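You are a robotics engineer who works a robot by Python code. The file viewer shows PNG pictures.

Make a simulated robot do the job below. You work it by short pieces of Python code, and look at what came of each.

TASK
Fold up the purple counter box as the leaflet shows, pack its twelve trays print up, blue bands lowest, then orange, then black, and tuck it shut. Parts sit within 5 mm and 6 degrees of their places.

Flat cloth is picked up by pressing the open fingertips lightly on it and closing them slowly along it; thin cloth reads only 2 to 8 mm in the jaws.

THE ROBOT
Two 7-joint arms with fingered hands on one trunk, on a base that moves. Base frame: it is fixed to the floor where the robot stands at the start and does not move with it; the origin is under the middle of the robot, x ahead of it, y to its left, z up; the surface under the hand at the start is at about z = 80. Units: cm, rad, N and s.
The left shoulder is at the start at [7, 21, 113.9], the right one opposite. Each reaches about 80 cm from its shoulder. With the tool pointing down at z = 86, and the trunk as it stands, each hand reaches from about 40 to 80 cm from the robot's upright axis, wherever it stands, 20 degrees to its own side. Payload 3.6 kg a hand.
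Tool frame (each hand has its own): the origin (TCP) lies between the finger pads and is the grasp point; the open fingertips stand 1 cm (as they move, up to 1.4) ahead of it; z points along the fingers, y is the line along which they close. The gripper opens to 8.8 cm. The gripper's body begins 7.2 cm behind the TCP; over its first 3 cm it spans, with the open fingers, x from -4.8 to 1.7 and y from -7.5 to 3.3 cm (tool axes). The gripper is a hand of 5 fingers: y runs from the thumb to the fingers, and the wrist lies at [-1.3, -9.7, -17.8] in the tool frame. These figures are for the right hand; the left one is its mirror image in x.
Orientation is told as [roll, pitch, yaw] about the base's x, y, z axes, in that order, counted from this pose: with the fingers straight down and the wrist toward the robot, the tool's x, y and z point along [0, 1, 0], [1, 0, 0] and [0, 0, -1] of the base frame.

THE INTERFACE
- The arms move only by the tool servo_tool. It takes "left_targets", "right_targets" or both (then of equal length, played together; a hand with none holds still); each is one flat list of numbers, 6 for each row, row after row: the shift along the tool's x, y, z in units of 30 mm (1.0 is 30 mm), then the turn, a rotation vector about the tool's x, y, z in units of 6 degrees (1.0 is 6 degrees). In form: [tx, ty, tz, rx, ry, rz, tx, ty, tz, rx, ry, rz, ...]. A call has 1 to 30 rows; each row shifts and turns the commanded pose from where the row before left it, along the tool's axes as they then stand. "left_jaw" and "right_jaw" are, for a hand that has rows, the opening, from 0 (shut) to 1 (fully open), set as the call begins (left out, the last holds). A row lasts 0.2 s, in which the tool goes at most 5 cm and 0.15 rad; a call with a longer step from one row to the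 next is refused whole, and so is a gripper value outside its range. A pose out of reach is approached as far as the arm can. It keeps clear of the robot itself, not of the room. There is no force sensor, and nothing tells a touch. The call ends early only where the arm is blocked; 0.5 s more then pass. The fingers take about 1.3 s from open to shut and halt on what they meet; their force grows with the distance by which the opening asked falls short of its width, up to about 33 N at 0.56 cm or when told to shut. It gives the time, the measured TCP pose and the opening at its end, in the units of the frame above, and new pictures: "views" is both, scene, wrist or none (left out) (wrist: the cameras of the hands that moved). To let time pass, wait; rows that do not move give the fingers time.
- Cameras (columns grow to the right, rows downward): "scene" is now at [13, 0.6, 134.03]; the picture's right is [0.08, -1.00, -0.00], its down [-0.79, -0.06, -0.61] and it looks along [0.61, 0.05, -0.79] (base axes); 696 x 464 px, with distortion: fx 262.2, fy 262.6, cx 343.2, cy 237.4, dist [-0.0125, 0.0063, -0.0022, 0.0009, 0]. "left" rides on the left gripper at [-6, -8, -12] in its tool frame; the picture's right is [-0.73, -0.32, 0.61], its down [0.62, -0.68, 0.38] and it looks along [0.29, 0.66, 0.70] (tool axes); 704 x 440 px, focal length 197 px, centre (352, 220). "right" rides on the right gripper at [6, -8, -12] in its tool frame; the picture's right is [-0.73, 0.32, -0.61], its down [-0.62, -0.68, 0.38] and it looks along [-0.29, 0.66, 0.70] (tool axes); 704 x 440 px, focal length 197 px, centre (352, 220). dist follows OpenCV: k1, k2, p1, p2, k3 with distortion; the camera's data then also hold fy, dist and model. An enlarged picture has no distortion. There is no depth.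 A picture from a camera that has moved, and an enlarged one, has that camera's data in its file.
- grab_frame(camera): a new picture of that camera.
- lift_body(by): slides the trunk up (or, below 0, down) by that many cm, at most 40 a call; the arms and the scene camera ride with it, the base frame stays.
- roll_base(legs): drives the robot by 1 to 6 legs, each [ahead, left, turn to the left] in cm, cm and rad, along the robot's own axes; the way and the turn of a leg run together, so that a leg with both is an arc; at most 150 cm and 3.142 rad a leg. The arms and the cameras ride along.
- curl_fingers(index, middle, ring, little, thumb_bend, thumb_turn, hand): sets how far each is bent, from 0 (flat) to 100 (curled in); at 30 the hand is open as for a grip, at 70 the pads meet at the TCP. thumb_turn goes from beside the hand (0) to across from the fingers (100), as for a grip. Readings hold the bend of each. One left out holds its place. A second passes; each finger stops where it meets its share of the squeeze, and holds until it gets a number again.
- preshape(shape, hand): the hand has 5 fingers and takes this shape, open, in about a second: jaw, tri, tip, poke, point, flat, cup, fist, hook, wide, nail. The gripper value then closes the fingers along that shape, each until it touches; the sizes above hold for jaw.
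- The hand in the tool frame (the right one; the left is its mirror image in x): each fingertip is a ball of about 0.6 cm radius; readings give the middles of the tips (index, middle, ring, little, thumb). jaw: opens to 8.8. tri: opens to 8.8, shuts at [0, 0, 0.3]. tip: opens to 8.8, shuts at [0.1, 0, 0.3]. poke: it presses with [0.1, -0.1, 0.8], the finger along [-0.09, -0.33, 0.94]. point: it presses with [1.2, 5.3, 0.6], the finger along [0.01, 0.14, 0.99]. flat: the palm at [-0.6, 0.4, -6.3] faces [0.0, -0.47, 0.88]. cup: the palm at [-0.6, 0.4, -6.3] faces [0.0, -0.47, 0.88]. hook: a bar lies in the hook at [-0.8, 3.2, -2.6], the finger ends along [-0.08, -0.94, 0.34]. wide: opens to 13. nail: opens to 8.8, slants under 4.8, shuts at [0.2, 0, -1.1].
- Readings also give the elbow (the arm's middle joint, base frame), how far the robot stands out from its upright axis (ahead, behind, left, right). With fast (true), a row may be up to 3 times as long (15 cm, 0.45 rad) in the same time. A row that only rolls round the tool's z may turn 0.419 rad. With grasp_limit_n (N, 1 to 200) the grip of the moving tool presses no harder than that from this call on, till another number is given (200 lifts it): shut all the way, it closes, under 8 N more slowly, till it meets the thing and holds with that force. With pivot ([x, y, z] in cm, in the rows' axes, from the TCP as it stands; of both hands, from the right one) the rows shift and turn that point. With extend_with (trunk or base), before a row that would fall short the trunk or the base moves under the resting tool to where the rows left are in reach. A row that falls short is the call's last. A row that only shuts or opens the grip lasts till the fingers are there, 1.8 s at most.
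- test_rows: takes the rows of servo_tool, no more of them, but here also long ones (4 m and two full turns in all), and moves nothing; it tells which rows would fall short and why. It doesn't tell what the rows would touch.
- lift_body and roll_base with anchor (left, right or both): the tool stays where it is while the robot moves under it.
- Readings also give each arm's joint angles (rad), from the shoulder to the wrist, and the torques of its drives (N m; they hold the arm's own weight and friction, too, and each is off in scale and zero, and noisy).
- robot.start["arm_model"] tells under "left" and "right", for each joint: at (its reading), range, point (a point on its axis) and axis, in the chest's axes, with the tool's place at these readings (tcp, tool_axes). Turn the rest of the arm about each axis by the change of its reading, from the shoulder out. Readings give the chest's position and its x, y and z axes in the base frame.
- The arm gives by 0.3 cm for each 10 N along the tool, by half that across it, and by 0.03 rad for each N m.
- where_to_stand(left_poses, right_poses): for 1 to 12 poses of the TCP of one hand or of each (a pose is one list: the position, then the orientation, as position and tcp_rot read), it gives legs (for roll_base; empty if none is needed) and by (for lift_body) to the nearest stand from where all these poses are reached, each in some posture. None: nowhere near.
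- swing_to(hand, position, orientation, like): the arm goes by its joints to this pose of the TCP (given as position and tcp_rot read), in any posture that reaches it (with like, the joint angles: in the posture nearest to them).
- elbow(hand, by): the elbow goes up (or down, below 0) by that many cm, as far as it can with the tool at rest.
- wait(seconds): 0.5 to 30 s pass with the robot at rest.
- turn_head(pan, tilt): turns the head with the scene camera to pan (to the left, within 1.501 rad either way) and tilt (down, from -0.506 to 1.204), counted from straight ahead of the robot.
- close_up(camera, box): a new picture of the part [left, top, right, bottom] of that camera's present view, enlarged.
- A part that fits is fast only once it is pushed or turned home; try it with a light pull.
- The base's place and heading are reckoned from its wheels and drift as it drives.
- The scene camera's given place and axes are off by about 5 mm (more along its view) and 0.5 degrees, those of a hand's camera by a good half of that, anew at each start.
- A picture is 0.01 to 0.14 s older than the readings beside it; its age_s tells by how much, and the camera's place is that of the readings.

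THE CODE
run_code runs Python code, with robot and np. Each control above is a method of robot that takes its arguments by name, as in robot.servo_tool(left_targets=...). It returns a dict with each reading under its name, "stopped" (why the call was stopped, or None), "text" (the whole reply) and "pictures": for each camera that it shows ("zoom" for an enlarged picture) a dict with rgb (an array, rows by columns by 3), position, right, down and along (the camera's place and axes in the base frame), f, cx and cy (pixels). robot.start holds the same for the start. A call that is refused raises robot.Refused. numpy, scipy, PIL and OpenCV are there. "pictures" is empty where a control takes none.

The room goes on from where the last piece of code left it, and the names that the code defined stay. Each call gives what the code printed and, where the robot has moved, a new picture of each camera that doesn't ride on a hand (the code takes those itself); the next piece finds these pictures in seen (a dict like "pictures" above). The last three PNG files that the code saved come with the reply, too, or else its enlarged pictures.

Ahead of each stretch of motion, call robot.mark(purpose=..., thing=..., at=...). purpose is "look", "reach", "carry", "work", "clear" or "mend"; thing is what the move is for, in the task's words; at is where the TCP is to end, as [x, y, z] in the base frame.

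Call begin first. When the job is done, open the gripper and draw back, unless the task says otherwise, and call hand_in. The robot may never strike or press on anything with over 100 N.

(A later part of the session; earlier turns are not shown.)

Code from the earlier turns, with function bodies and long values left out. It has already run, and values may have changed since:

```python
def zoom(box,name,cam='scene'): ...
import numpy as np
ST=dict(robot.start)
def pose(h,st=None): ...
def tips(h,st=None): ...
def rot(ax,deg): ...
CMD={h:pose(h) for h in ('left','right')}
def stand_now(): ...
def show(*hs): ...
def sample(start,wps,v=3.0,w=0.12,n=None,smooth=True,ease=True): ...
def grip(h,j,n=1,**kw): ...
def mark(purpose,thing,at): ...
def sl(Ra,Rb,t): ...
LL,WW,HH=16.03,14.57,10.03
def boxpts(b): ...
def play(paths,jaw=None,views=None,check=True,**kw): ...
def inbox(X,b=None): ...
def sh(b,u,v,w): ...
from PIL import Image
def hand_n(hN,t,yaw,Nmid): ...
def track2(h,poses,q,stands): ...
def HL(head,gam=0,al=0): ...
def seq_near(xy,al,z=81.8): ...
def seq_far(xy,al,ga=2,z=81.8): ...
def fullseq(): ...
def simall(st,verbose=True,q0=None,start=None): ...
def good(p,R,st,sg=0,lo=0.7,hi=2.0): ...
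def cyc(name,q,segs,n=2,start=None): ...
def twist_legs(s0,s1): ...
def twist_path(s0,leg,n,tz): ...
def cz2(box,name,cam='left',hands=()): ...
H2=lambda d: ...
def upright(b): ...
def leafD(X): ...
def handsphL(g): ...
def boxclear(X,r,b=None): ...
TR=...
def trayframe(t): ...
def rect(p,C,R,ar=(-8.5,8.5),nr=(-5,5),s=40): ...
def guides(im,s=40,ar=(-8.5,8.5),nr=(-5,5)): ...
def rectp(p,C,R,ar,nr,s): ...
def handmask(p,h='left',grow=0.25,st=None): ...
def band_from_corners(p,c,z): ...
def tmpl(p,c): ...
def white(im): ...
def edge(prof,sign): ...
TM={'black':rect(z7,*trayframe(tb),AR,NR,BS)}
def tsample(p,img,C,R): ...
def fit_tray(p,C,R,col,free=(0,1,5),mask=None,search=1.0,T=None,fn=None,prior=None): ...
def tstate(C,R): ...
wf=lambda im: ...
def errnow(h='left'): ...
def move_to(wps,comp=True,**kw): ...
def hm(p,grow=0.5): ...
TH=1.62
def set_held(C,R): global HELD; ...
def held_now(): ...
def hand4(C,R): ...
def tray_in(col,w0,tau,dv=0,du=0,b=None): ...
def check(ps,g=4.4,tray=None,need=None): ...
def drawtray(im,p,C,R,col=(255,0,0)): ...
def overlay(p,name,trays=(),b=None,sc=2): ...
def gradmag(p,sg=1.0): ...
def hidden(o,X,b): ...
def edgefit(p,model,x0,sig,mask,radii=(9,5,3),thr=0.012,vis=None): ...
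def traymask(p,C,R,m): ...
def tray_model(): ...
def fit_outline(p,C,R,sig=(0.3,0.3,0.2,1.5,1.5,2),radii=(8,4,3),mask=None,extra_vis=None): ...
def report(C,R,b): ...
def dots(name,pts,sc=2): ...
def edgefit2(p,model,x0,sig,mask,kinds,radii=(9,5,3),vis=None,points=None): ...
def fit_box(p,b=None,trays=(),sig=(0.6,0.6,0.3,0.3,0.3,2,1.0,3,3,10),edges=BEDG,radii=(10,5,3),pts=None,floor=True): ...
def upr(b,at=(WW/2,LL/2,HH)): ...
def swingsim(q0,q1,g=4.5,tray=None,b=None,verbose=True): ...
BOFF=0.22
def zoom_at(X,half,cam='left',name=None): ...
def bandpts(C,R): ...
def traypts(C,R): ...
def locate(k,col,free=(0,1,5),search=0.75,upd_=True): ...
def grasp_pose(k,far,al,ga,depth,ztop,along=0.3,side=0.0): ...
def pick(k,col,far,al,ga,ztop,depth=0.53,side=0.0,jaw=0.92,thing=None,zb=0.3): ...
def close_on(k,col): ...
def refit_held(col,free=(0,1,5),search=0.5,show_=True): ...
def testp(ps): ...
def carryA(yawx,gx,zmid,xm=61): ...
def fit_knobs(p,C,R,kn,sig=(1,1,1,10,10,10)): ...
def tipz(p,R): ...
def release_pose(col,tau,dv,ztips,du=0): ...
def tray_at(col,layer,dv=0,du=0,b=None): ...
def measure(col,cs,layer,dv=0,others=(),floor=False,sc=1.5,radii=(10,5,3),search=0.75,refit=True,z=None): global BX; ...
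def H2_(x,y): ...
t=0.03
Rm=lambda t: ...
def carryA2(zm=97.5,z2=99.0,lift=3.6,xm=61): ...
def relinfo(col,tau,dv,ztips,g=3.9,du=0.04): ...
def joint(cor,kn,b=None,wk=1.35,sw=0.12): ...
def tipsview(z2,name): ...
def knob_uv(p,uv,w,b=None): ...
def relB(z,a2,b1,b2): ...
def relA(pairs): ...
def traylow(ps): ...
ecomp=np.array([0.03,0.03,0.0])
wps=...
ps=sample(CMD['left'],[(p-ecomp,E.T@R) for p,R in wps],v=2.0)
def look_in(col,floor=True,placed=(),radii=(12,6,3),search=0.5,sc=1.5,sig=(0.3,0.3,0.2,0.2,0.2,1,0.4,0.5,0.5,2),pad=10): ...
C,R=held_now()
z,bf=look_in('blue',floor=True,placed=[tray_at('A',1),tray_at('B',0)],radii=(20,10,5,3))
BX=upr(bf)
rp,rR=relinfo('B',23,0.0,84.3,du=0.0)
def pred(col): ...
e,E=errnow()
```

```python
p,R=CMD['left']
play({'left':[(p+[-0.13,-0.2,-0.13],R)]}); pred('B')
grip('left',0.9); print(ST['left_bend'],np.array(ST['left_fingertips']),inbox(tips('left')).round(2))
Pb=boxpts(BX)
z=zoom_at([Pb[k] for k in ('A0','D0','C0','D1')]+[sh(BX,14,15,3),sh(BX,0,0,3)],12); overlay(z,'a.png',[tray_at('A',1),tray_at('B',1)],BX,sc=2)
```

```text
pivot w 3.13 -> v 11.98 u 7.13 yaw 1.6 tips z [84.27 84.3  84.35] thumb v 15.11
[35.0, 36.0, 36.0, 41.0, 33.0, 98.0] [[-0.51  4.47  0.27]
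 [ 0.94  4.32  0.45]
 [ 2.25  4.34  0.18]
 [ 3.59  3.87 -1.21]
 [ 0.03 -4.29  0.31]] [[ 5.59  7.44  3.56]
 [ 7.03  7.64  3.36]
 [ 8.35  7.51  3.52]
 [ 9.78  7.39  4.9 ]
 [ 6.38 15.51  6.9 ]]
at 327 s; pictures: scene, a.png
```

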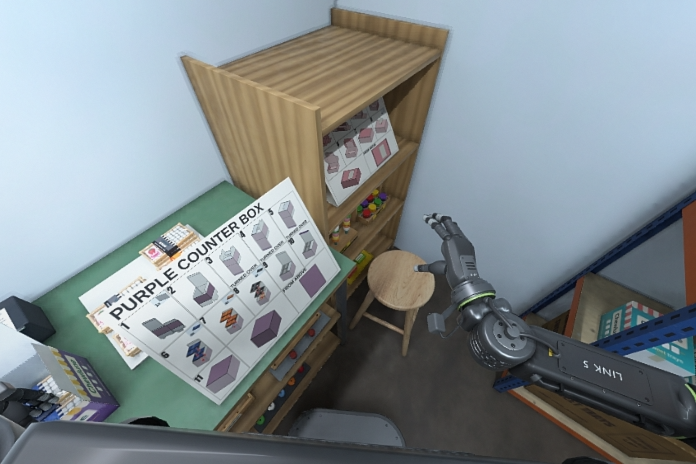

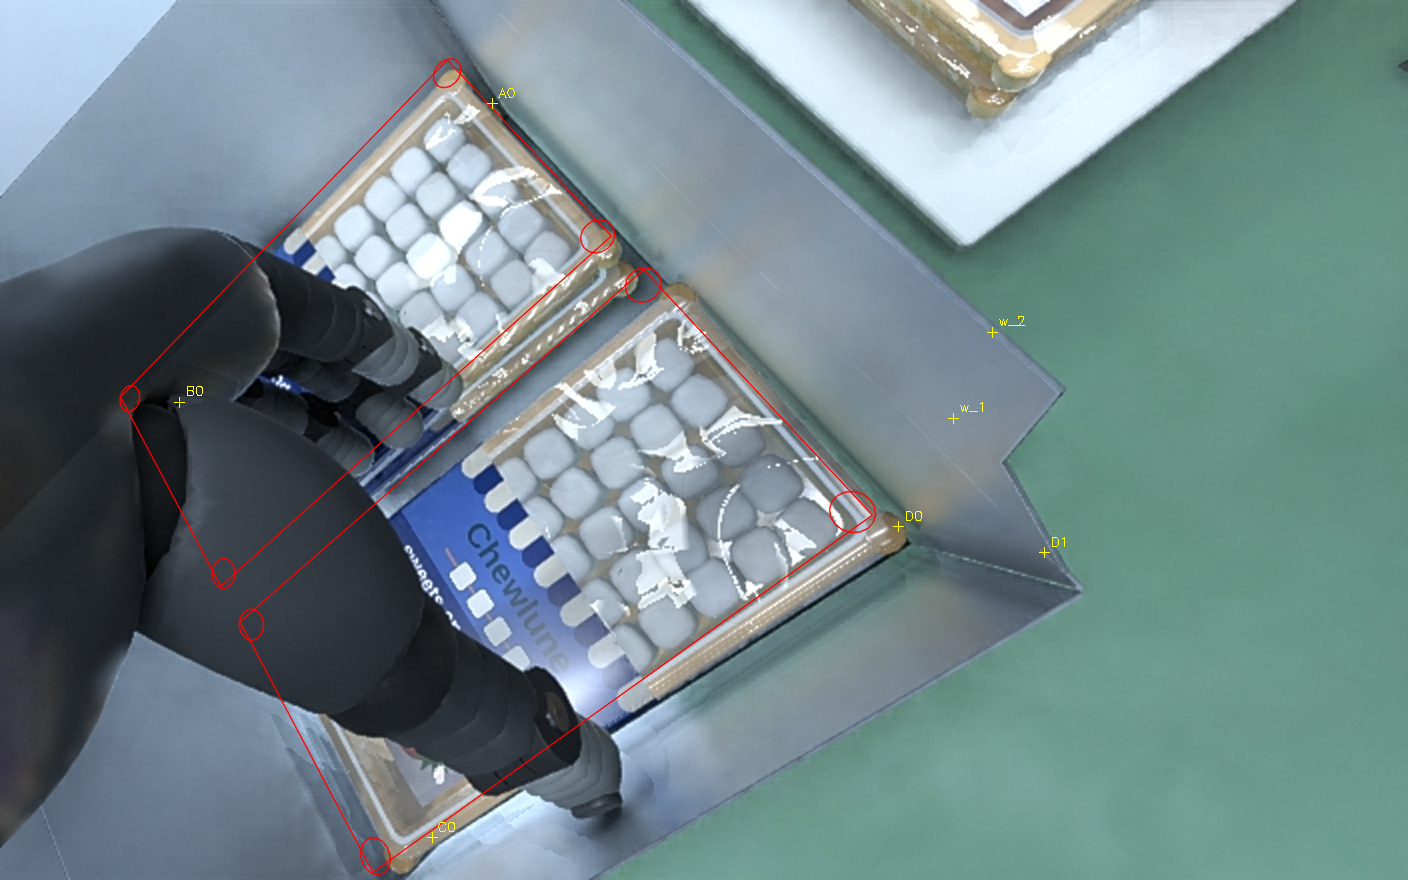

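```python
za=zoom_at([Pb['D0'],sh(BX,0.5,15.5,3),Pb['D1'],Pb['w_2']],22); overlay(za,'a.png',sc=2)
zb=zoom_at([Pb['A0'],sh(BX,0.5,9.5,3),sh(BX,0.5,0.5,3)],14); overlay(zb,'b.png',sc=2)
zc=zoom_at([Pb['C0'],Pb['C1'],sh(BX,14,15.5,3)],18); overlay(zc,'c.png',sc=2)
```

```text
at 327 s; pictures: a.png, b.png, c.png
```

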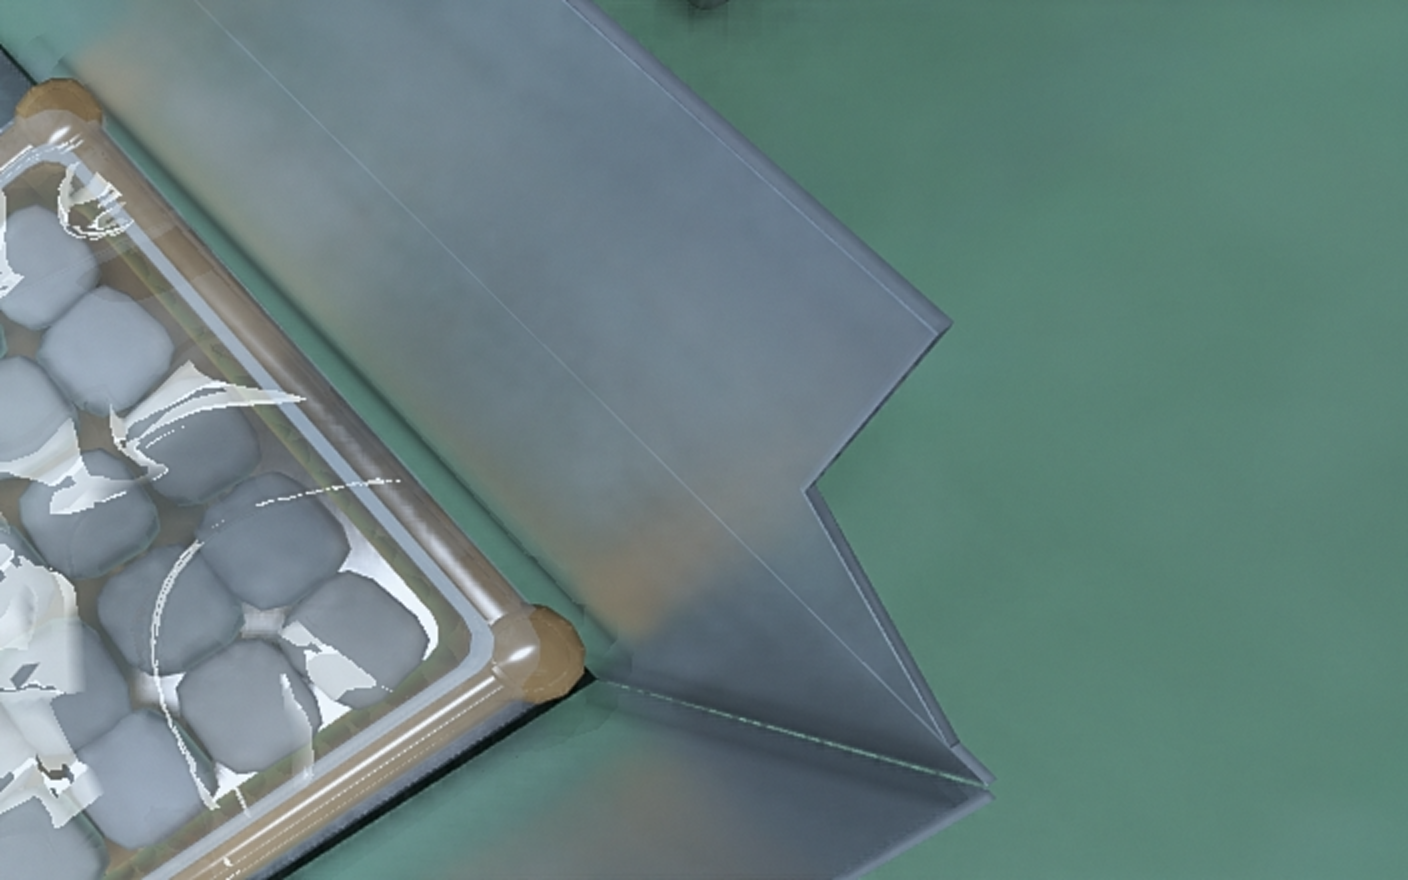

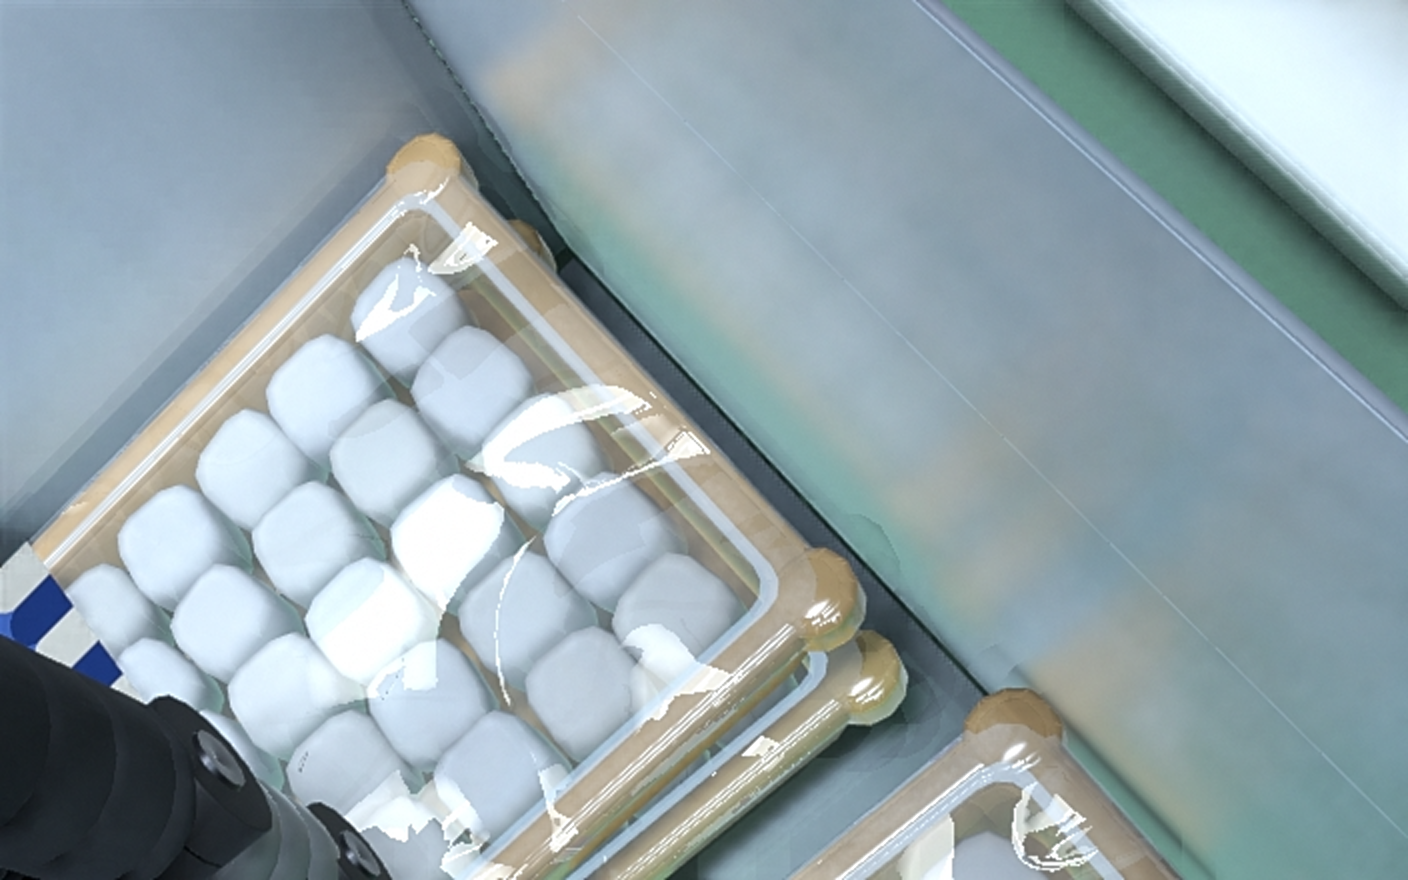

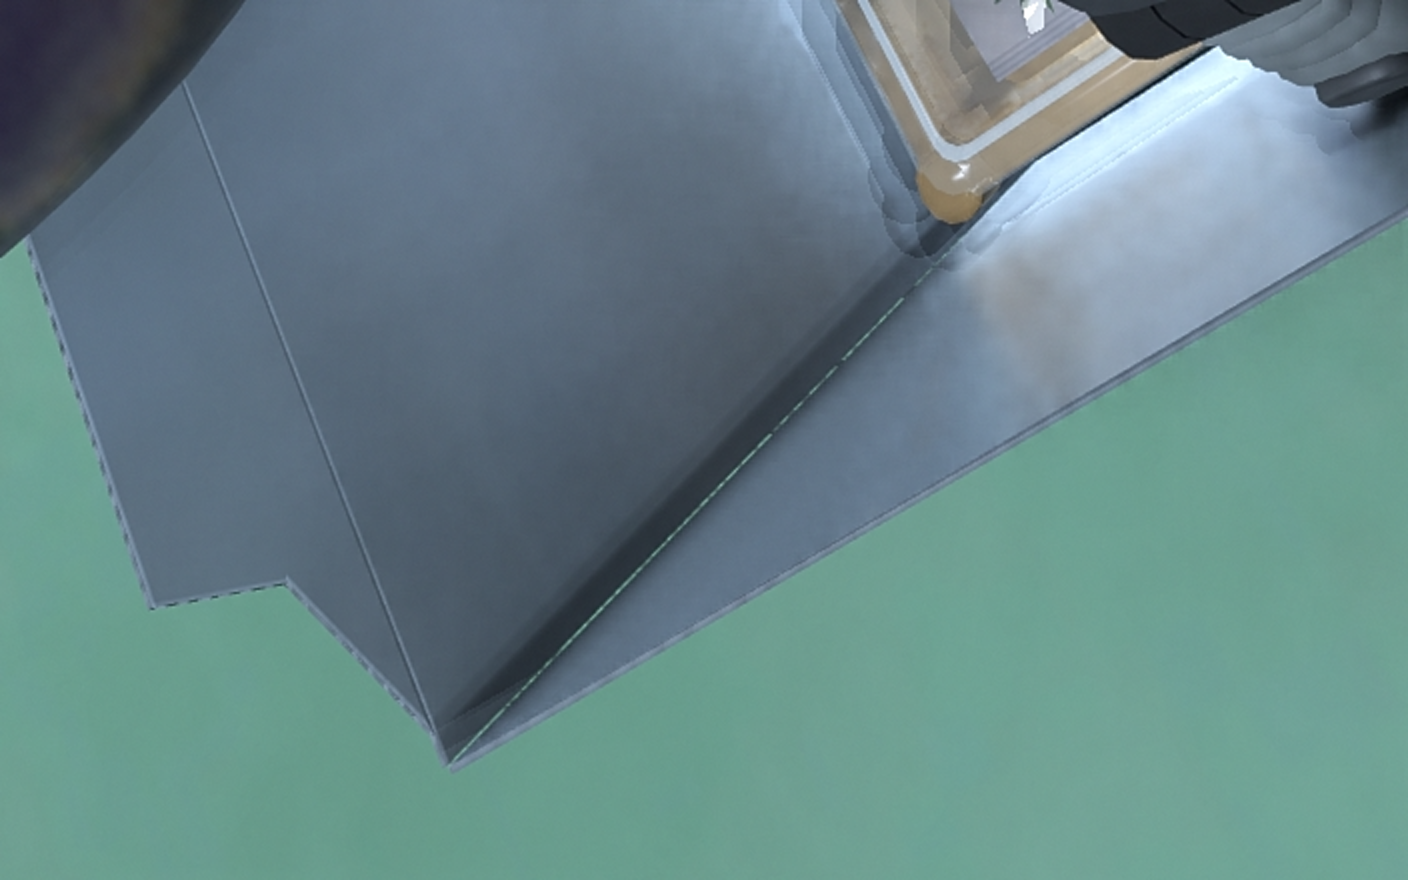

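```python
cor=[(za,(t,LL-t,0.0),H2_(597,679)),(za,(t,LL-t,HH),H2_(985,786)),(zc,(WW-t,LL-t,HH),H2_(451,764)),(zb,(t,t,0),H2_(566,243))]
kn=[('B2',za,(-1,1),H2_(537,653)),('B2',zb,(-1,-1),H2_(1013,733)),('B2',zc,(1,1),H2_(951,190)),('A2',zb,(-1,1),H2_(820,593)),('A2',zb,(-1,-1),H2_(425,171)),('A1',zb,(-1,1),H2_(860,672))]
bj=joint(cor,kn); print(bj['p'],bj['phi'])
```

```text
[-0.41 -0.06 -0.16  0.14 -0.31 -0.79  0.26  0.02] {'A1': array([7.48, 3.87, 1.  ]), 'A2': array([7.44, 3.77, 2.5 ]), 'B2': array([ 7.09, 12.15,  0.91])}
[-0.  -1.2 -0.1  0.3 -0.1  0.2  0.4  0.3 -0.2 -0.3  0.4 -0.1 -0.3  0.4 -0.6 -0.3  0.7  0.4 -0.  -0.  -0.   1.  -0.1]
[68.17  8.05 80.44] 92.28316961810877
at 327 s; pictures: none, as the robot has not moved
```

```python
BX=upr(bj); BX['l']=-41
TR['orMR']=[69.6,-22.0,84.05,-1.3]
def to_pre(k,far,al,ga,ztop,mids,side=0.0,dy=0):
    Pg,Rg,d=grasp_pose(k,far,al,ga,0.53,ztop,side=side); p,R=CMD['left']; Ppre=Pg+[0,0,6.5]
    inw=np.sign(60.2-p[0])*np.array([1.0,0,0]); ztop_=98.0; h=ztop_-p[2]
    wps=[(p+0.45*inw+[0,0,2.0],R),(p+1.3*inw+[0,-0.2,0.6*h],R),(np.array([p[0]+1.8*inw[0],13.5,97.0]),sl(R,Rg,0.05))]+[(np.array(m[:3],float),sl(R,Rg,m[3])) for m in mids]+[(Ppre,Rg)]
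    return sample(CMD['left'],wps,v=3.6),Ppre
ps,Ppre=to_pre('orMR',False,6,0,83.75,[(61,6,98.0,0.2),(65,-4,96.8,0.55),(68.5,-15,93,0.9)])
o=check(ps,4.5); print(testp(ps)); print([round(x['c'],1) for x in o])
Pg,Rg,d=grasp_pose('orMR',False,6,0,0.53,83.75); o2=track2('left',[(Ppre+(Pg-Ppre)*k/4,Rg) for k in range(5)],o[-1]['q'],stand_now()); print([(round(x['c'],1),round(x['m'],2)) for x in o2])
```

```text
rows 15 {'Fw': (0.6, 'th', 0), 'w': (1.1, 'idx', 4)} arm: m 0.27 clr 4.7 err 0.0 [ 1.16  1.26 -1.65  1.62  0.67 -1.03  1.81] [ 54.   7. 121.]
every row is in reach
[np.float64(17.1), np.float64(17.7), np.float64(18.4), np.float64(17.6), np.float64(15.2), np.float64(12.9), np.float64(10.8), np.float64(9.2), np.float64(7.9), np.float64(7.2), np.float64(6.6), np.float64(5.9), np.float64(5.4), np.float64(4.9), np.float64(4.7)]
[(np.float64(4.7), np.float64(0.39)), (np.float64(4.1), np.float64(0.42)), (np.float64(3.6), np.float64(0.45)), (np.float64(3.1), np.float64(0.48)), (np.float64(2.6), np.float64(0.51))]
at 327 s; pictures: scene
```

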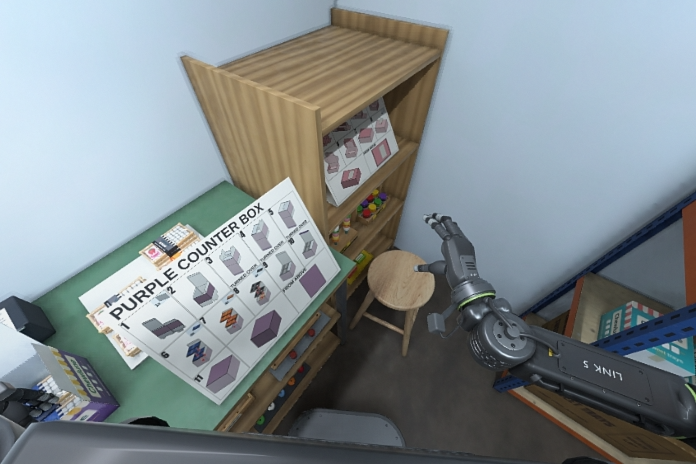

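```python
mark('reach','first orange tray',Ppre); play({'left':ps}); show('left'); print(ST['left_elbow'])
print(TM.keys())
zz,C2,R2=locate('orMR','orange'); TR['bkFR']=[79.1,-22.6,84.05,0.7]; locate('bkFR','black')
z=zoom_at(np.vstack([traypts(*trayframe(TR['orMR'])),tips('left')]),15); overlay(z,'a.png',[trayframe(TR['orMR']),trayframe(TR['bkFR'])],sc=1)
Pg,Rg,d=grasp_pose('orMR',False,6,0,0.53,83.75); o2=track2('left',[(Ppre+(Pg-Ppre)*k/4,Rg) for k in range(5)],ST['left_joint angles'],stand_now()); print([(round(x['c'],1),round(x['m'],2)) for x in o2])
zoom([60,150,300,330],'b.png')
```

```text
left p [ 69.51 -22.37  90.03] z [-0.01 -0.1  -0.99] y [ 1.   -0.05 -0.  ] err [-0.08 -0.07 -0.01] 0.3deg gap 7.92 q [ 1.18  1.26 -1.68  1.63  0.66 -1.02  1.82]
[53.82, 6.75, 121.49]
dict_keys(['black', 'blue', 'orange'])
orMR [69.75, -21.7, 84.05, -1.16] ncc 0.96 seen 0.64
bkFR [79.44, -22.29, 84.05, 0.65] ncc 0.98 seen 0.23
[(np.float64(4.7), np.float64(0.4)), (np.float64(4.2), np.float64(0.43)), (np.float64(3.7), np.float64(0.46)), (np.float64(3.2), np.float64(0.49)), (np.float64(2.7), np.float64(0.53))]
at 331 s; pictures: scene, a.png, b.png
```

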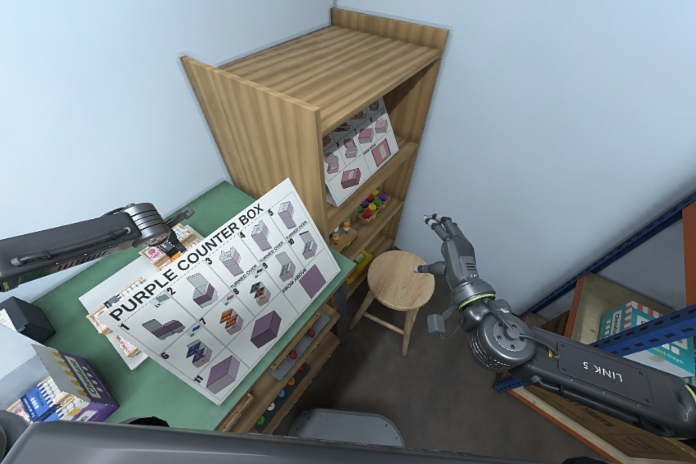

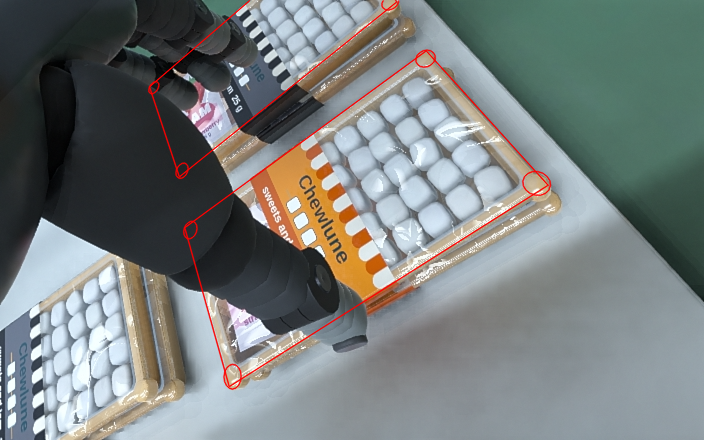

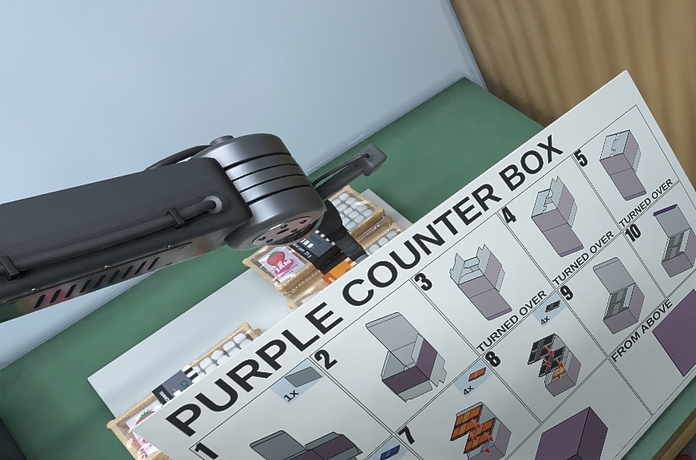

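```python
def close_on(k,col):
    grip('left',0.0,grasp_limit_n=8); C,R=trayframe(TR[k]); p,Rh=pose('left'); C=C+Rh[:,1]*((p-C)@Rh[:,1]+0.12)*[1,1,0]
    z=zoom_at(traypts(C,R),12); zz=zoom_at(bandpts(C,R),6)
    Cb,Rb2,ncc,fr,x=fit_tray(zz,C+BOFF*R[:,0],R,col,free=(0,1),mask=hm(zz),search=0.25); print('gap',ST['left_finger_gap'],'band',x.round(2),'%.2f %.2f'%(ncc,fr))
    if ncc>0.7: C,R=Cb-BOFF*Rb2[:,0],Rb2
    set_held(C,R); overlay(z,'a.png',[(C,R)],sc=1)
pick('orMR','orange',False,6,0,83.75,depth=0.53,side=-0.1,jaw=0.9,thing='first orange tray')
print(np.array(ST['left_fingertips']).round(2), HELD[0].round(2))
P_,R_=CMD['left']; ENT=hand4(*tray_in('B',14.8,18,dv=-2))
wps=[(P_+[0,0,3.0],R_),(np.array([68.5,-16,92.5]),sl(R_,ENT[1],0.2)),(np.array([64,-4,97.7]),sl(R_,ENT[1],0.6)),(np.array([60,6,98.6]),sl(R_,ENT[1],0.92)),ENT]
ps=sample(CMD['left'],wps,v=3.2,w=0.1); o=check(ps,3.9,tray=HELD); print(testp(ps)); print(traylow(ps)[:5])
```

```text
rows 5 {} arm: m 0.42 clr 2.7 err 0.0 [ 1.06  1.15 -1.72  1.46  0.58 -0.89  1.93] [ 54.   4. 119.]
off [ 0.08  0.04 -0.11] depths [ 0.57  0.73  0.69 -0.67  0.67]
gap 6.75 band [-0.01  0.24] 0.91 0.20
[[-0.51  3.77  0.38]
 [ 0.85  3.78  0.44]
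 [ 2.32  3.72  0.06]
 [ 3.53  3.62 -1.02]
 [-0.17 -3.99  0.34]] [ 0.17 -0.12 -0.64]
rows 16 {'w': (0.9, 'tray', 15)} arm: m 0.19 clr 3.2 err 0.0 [ 1.11  2.38 -1.83  2.    1.5  -0.58  0.69] [ 35.  30. 134.]
every row is in reach
[([69.6, -21.7], 84.2), ([69.5, -21.1], 87.2), ([69.1, -19.0], 89.2), ([68.6, -16.5], 90.9), ([67.9, -13.9], 92.4)]
at 334 s; pictures: scene, a.png
```

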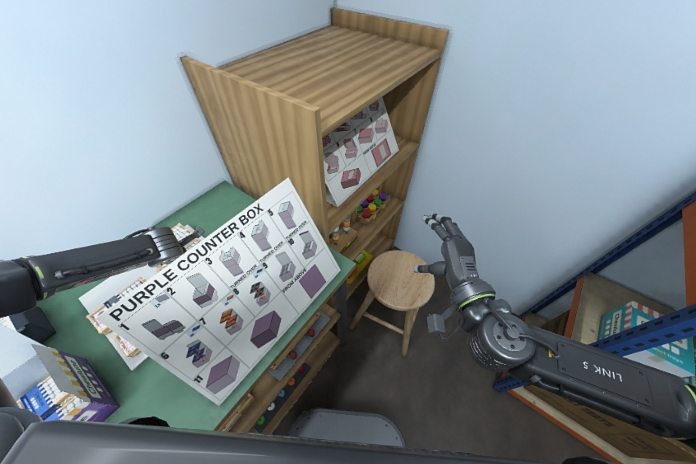

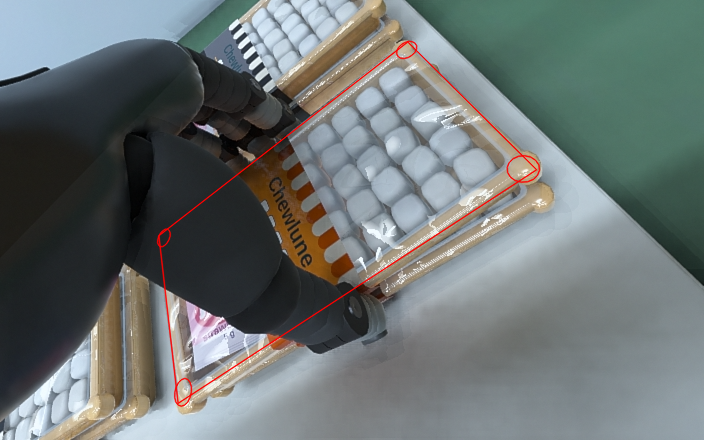

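```python
mark('carry','first orange tray',ENT[0]); play({'left':ps}); show('left')
z,bf=look_in('orange',floor=False,placed=[tray_at('A',1),tray_at('B',1)],radii=(16,8,4,3))
C,R=held_now(); report(C,R,BX)
```

```text
left p [59.32 15.58 97.08] z [-0.32 -0.1  -0.94] y [ 0.95 -0.07 -0.31] err [ 0.1   0.17 -0.12] 0.3deg gap 6.58 q [ 1.15  2.39 -1.84  2.    1.5  -0.61  0.67]
band [-0.12 -0.25] 0.86 0.26
tray fit d [-0.01  0.11  0.11 -0.12  3.07  1.65] med 0.16 inl 0.98 n 44
box fit d [ 0.1   0.02 -0.04  0.01  0.01  0.   -0.13 -0.03 -0.    0.01] med 0.19 inl 1.00 [51, 0, 2]
centre uvw [ 7.32  9.19 17.38] gapT [0.35 0.22] gapN [0.19 0.32] yaw 4.2 roll 18.1 pitch -2.6 phi 92.2
centre uvw [ 7.36  9.09 17.34] gapT [0.39 0.27] gapN [0.15 0.27] yaw 4.2 roll 18.1 pitch -2.6 phi 92.3
at 337 s; pictures: scene, a.png, b.png
```

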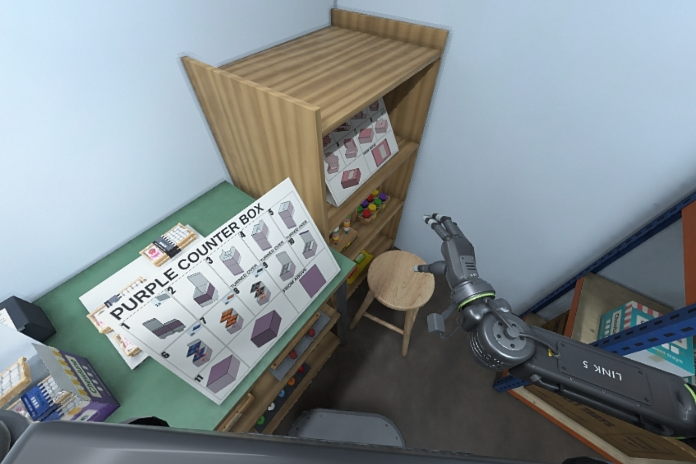

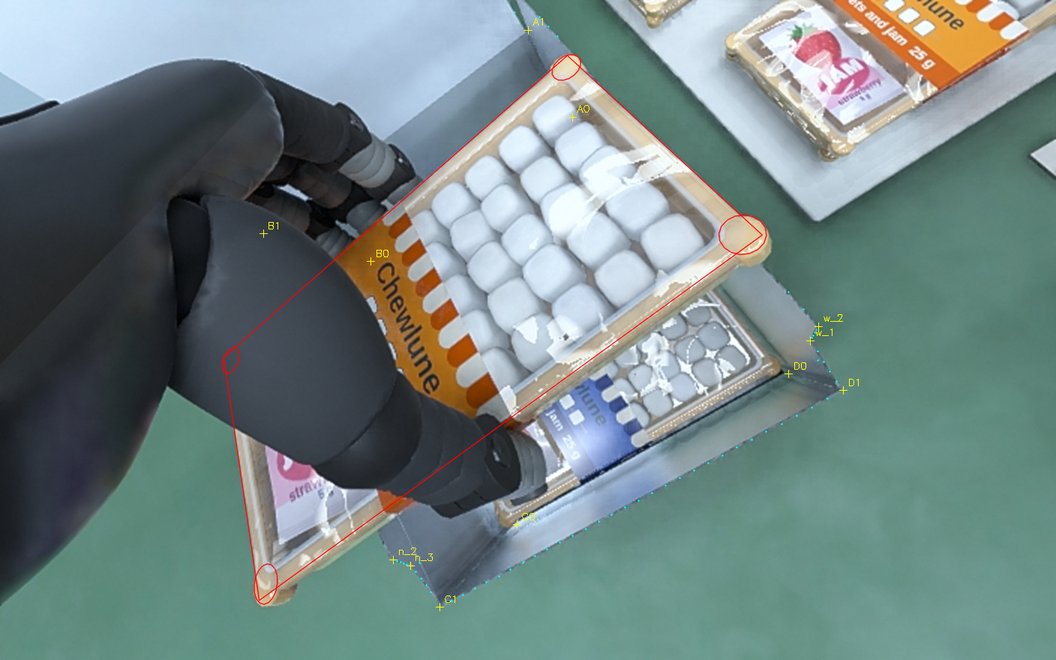

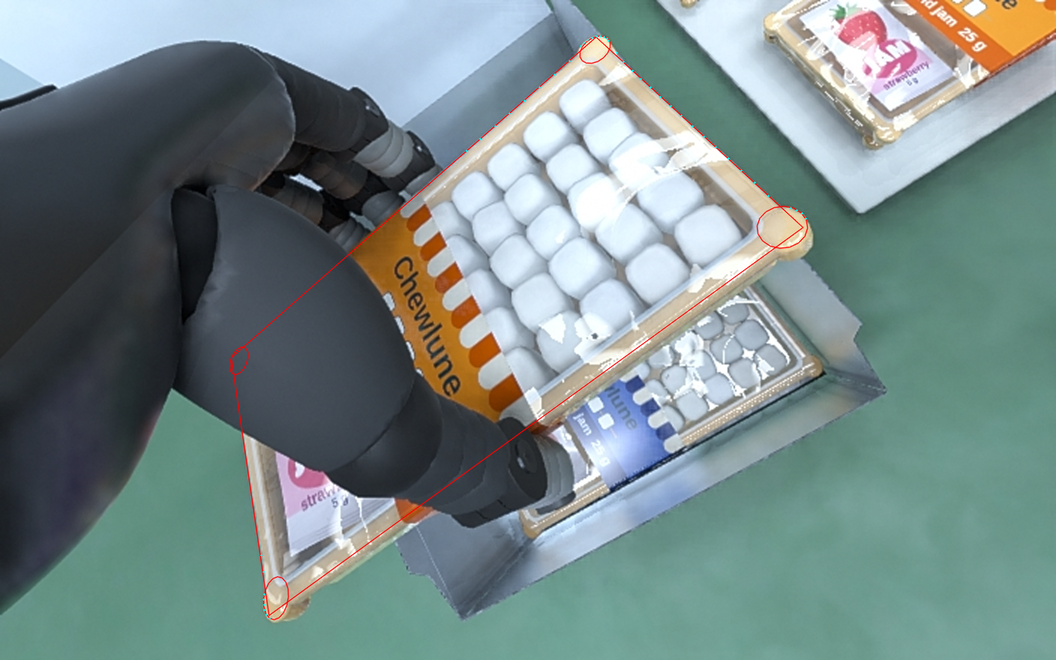

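```python
BX=upr(bf); BX['l']=-41
def descend(col,tau,dv,ztips,thing,du=0.0,ecomp=(0.03,0.08,0.0),up=0.8):
    s=1 if col=='B' else -1; rp,rR=relinfo(col,tau,dv,ztips,du=du); e,E=errnow(); ecomp=np.array(ecomp)
    C,R=held_now(); w_now=inbox(C+R@[0,-s*3.43,-TH])[2]; t_now=abs(np.degrees(np.arcsin((BX['R'].T@R)[2,1]))); C2=rp+rR@HELD[0]; w_end=inbox(C2+rR@HELD[1]@[0,-s*3.43,-TH])[2]+up
    wps=[hand4(*tray_in(col,w_now+(w_end-w_now)*f,t_now+(tau-t_now)*ft,dv=dv-s*d_,du=du)) for f,ft,d_ in ((0.15,0.15,1.7),(0.4,0.45,1.25),(0.7,0.8,0.6))]+[(rp+[s*0.15,0,up],rR)]
    ps=sample(CMD['left'],[(p-ecomp,E.T@R) for p,R in wps],v=2.0); o=check(ps,3.9,tray=HELD,need={'*':-0.05}); print(testp(ps))
    mark('carry',thing,rp); play({'left':ps}); show('left')
descend('B',24.5,-0.1,84.5,'first orange tray')
z,bf=look_in('orange',floor=False,placed=[tray_at('A',1),tray_at('B',1)],radii=(20,10,5,3))
```

```text
tau 24.5 dv -0.1 TCP [57.49 15.69 86.6 ] pivot v,w [8.88 4.15] ->centre v 11.88 tips v [ 7.92  7.96 15.03] {'Fw': (0.52, 'th')}
rows 6 {'T': (0.2, 'tray', 5), 'N': (0.3, 'tray', 5), 'Fw': (0.6, 'th', 5), 'w': (0.2, 'tray', 2), 'n': (0.3, 'tray', 4)} arm: m 0.21 clr 17.7 err 0.0 [ 1.2   2.14 -2.12  1.84  1.39 -0.48  0.76] [ 40.  28. 130.]
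every row is in reach
left p [57.69 15.78 87.38] z [-0.42 -0.03 -0.91] y [ 0.91 -0.1  -0.41] err [ 0.08  0.17 -0.02] 0.1deg gap 6.76 q [ 1.2   2.15 -2.13  1.84  1.4  -0.47  0.74]
band [-0.12  0.17] 0.87 0.27
tray fit d [ 0.1  -0.01 -0.04  0.37 -1.63 -0.13] med 0.29 inl 0.93 n 45
box fit d [-0.09 -0.02  0.09  0.01  0.   -0.04 -0.01 -0.18 -0.04  0.  ] med 0.24 inl 1.00 [67, 0, 0]
centre uvw [ 7.4  10.83  7.59] gapT [0.36 0.43] gapN [0.17 0.1 ] yaw 0.6 roll 24.7 pitch 1.6 phi 92.1
at 339 s; pictures: scene, a.png, b.png
```

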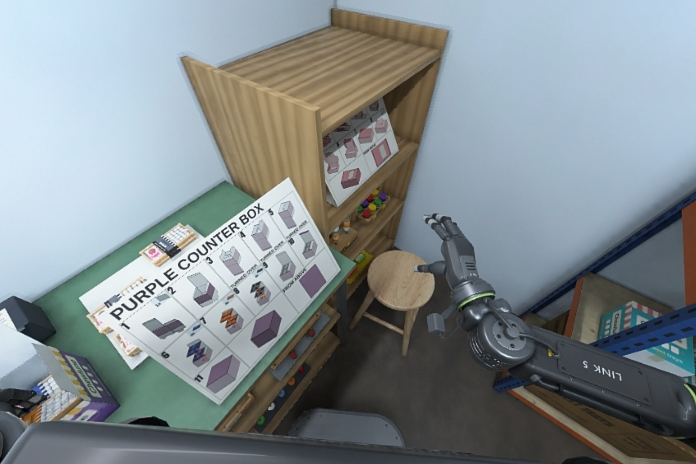

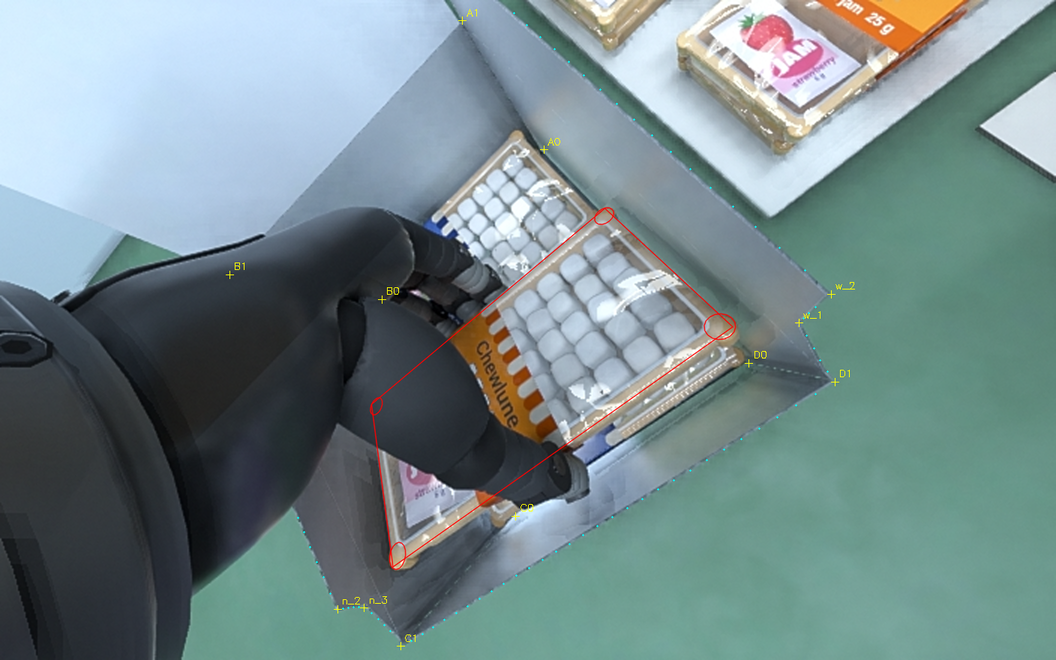

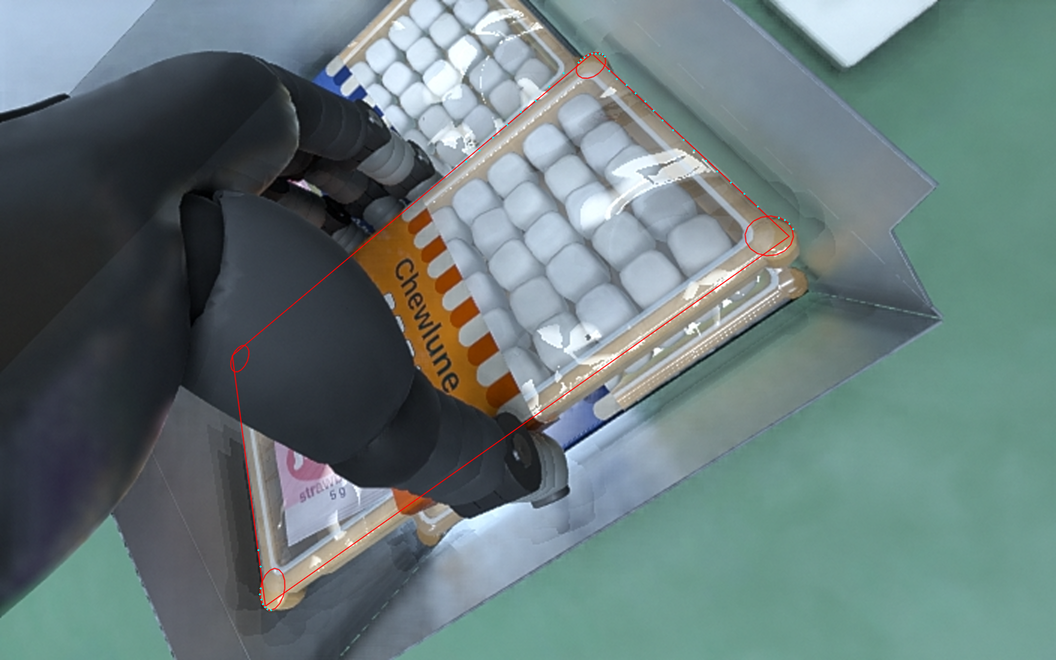

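```python
BX=upr(bf); BX['l']=-41
def pred(col):
    C,R=held_now(); s=1 if col=='B' else -1; piv=C+R@[0,-s*3.43,-TH]; Y=inbox(piv); Rr=BX['R'].T@R; c=inbox(C+R@[0,0,-TH/2]); u=c[0]-c[1]/np.tan(np.radians(BX['phi'])); v=Y[1]+s*3.43
    print('pivot w %.2f -> v %.2f'%(Y[2],v),'u %.2f'%u,'yaw %.1f'%np.degrees(np.arctan2(Rr[1,0],Rr[0,0])),'tips z',tips('left')[[0,1,2,4],2].round(2),'v',inbox(tips('left'))[[0,1,4],1].round(2)); return u,v
def last(col,tau,dv,ztips,du=0.0,jaw=0.88,tol=0.17):
    rp,rR=relinfo(col,tau,dv,ztips,du=du); e,E=errnow(); s=1 if col=='B' else -1
    play({'left':sample(CMD['left'],[(rp-np.array([0.3,1,0.3])*e,E.T@rR)],n=2)}); u,v=pred(col)
    eu,ev=u-(WW/2+du),v-(LL/2+s*4+dv); print('err u %.2f v %.2f'%(eu,ev))
    if max(abs(eu),abs(ev))<=tol: release(col,jaw); return True
    return False
def release(col,jaw=0.88):
    mark('clear','tray in its cell',CMD['left'][0]); grip('left',jaw); print(ST['left_bend'],inbox(tips('left'))[[0,1,2,4]].round(2).tolist())
def views(layer,near=True):
    global za,zb,zc,Pb
    Pb=boxpts(BX); w=1.4+1.625*layer
    if near: za=zoom_at([Pb['D0'],sh(BX,0.5,15.5,w),Pb['D1'],sh(BX,0.5,9,w)],22); zb=zoom_at([Pb['A0'],sh(BX,0.5,9.5,w),sh(BX,0.5,0.5,w),Pb['A1']],14); zc=zoom_at([Pb['C0'],Pb['C1'],sh(BX,14,15.5,w)],18)
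    else: za=zoom_at([Pb['B0'],sh(BX,14,0.5,w),Pb['B1'],sh(BX,14,7,w)],22); zb=zoom_at([Pb['C0'],sh(BX,14,6.5,w),sh(BX,14,15.5,w),Pb['C1']],14); zc=zoom_at([Pb['A0'],Pb['A1'],sh(BX,0.5,0.5,w)],18)
    overlay(za,'a.png',sc=2); overlay(zb,'b.png',sc=2); overlay(zc,'c.png',sc=2)
if last('B',24.5,-0.1,84.32): views(2)
```

```text
tau 24.5 dv -0.1 TCP [57.58 15.67 86.41] pivot v,w [8.88 3.91] ->centre v 11.88 tips v [ 7.84  7.78 14.86] {'Fw': (0.68, 'th')}
pivot w 3.65 -> v 11.97 u 7.14 yaw 1.5 tips z [84.44 84.24 84.53 87.69] v [ 7.9   7.84 14.91]
err u -0.14 v 0.05
[35.0, 35.0, 35.0, 35.0, 36.0, 98.0] [[5.99, 7.34, 3.69], [7.42, 7.32, 3.58], [8.81, 7.07, 3.85], [6.73, 15.19, 7.29]]
at 341 s; pictures: scene, a.png, b.png, c.png
```

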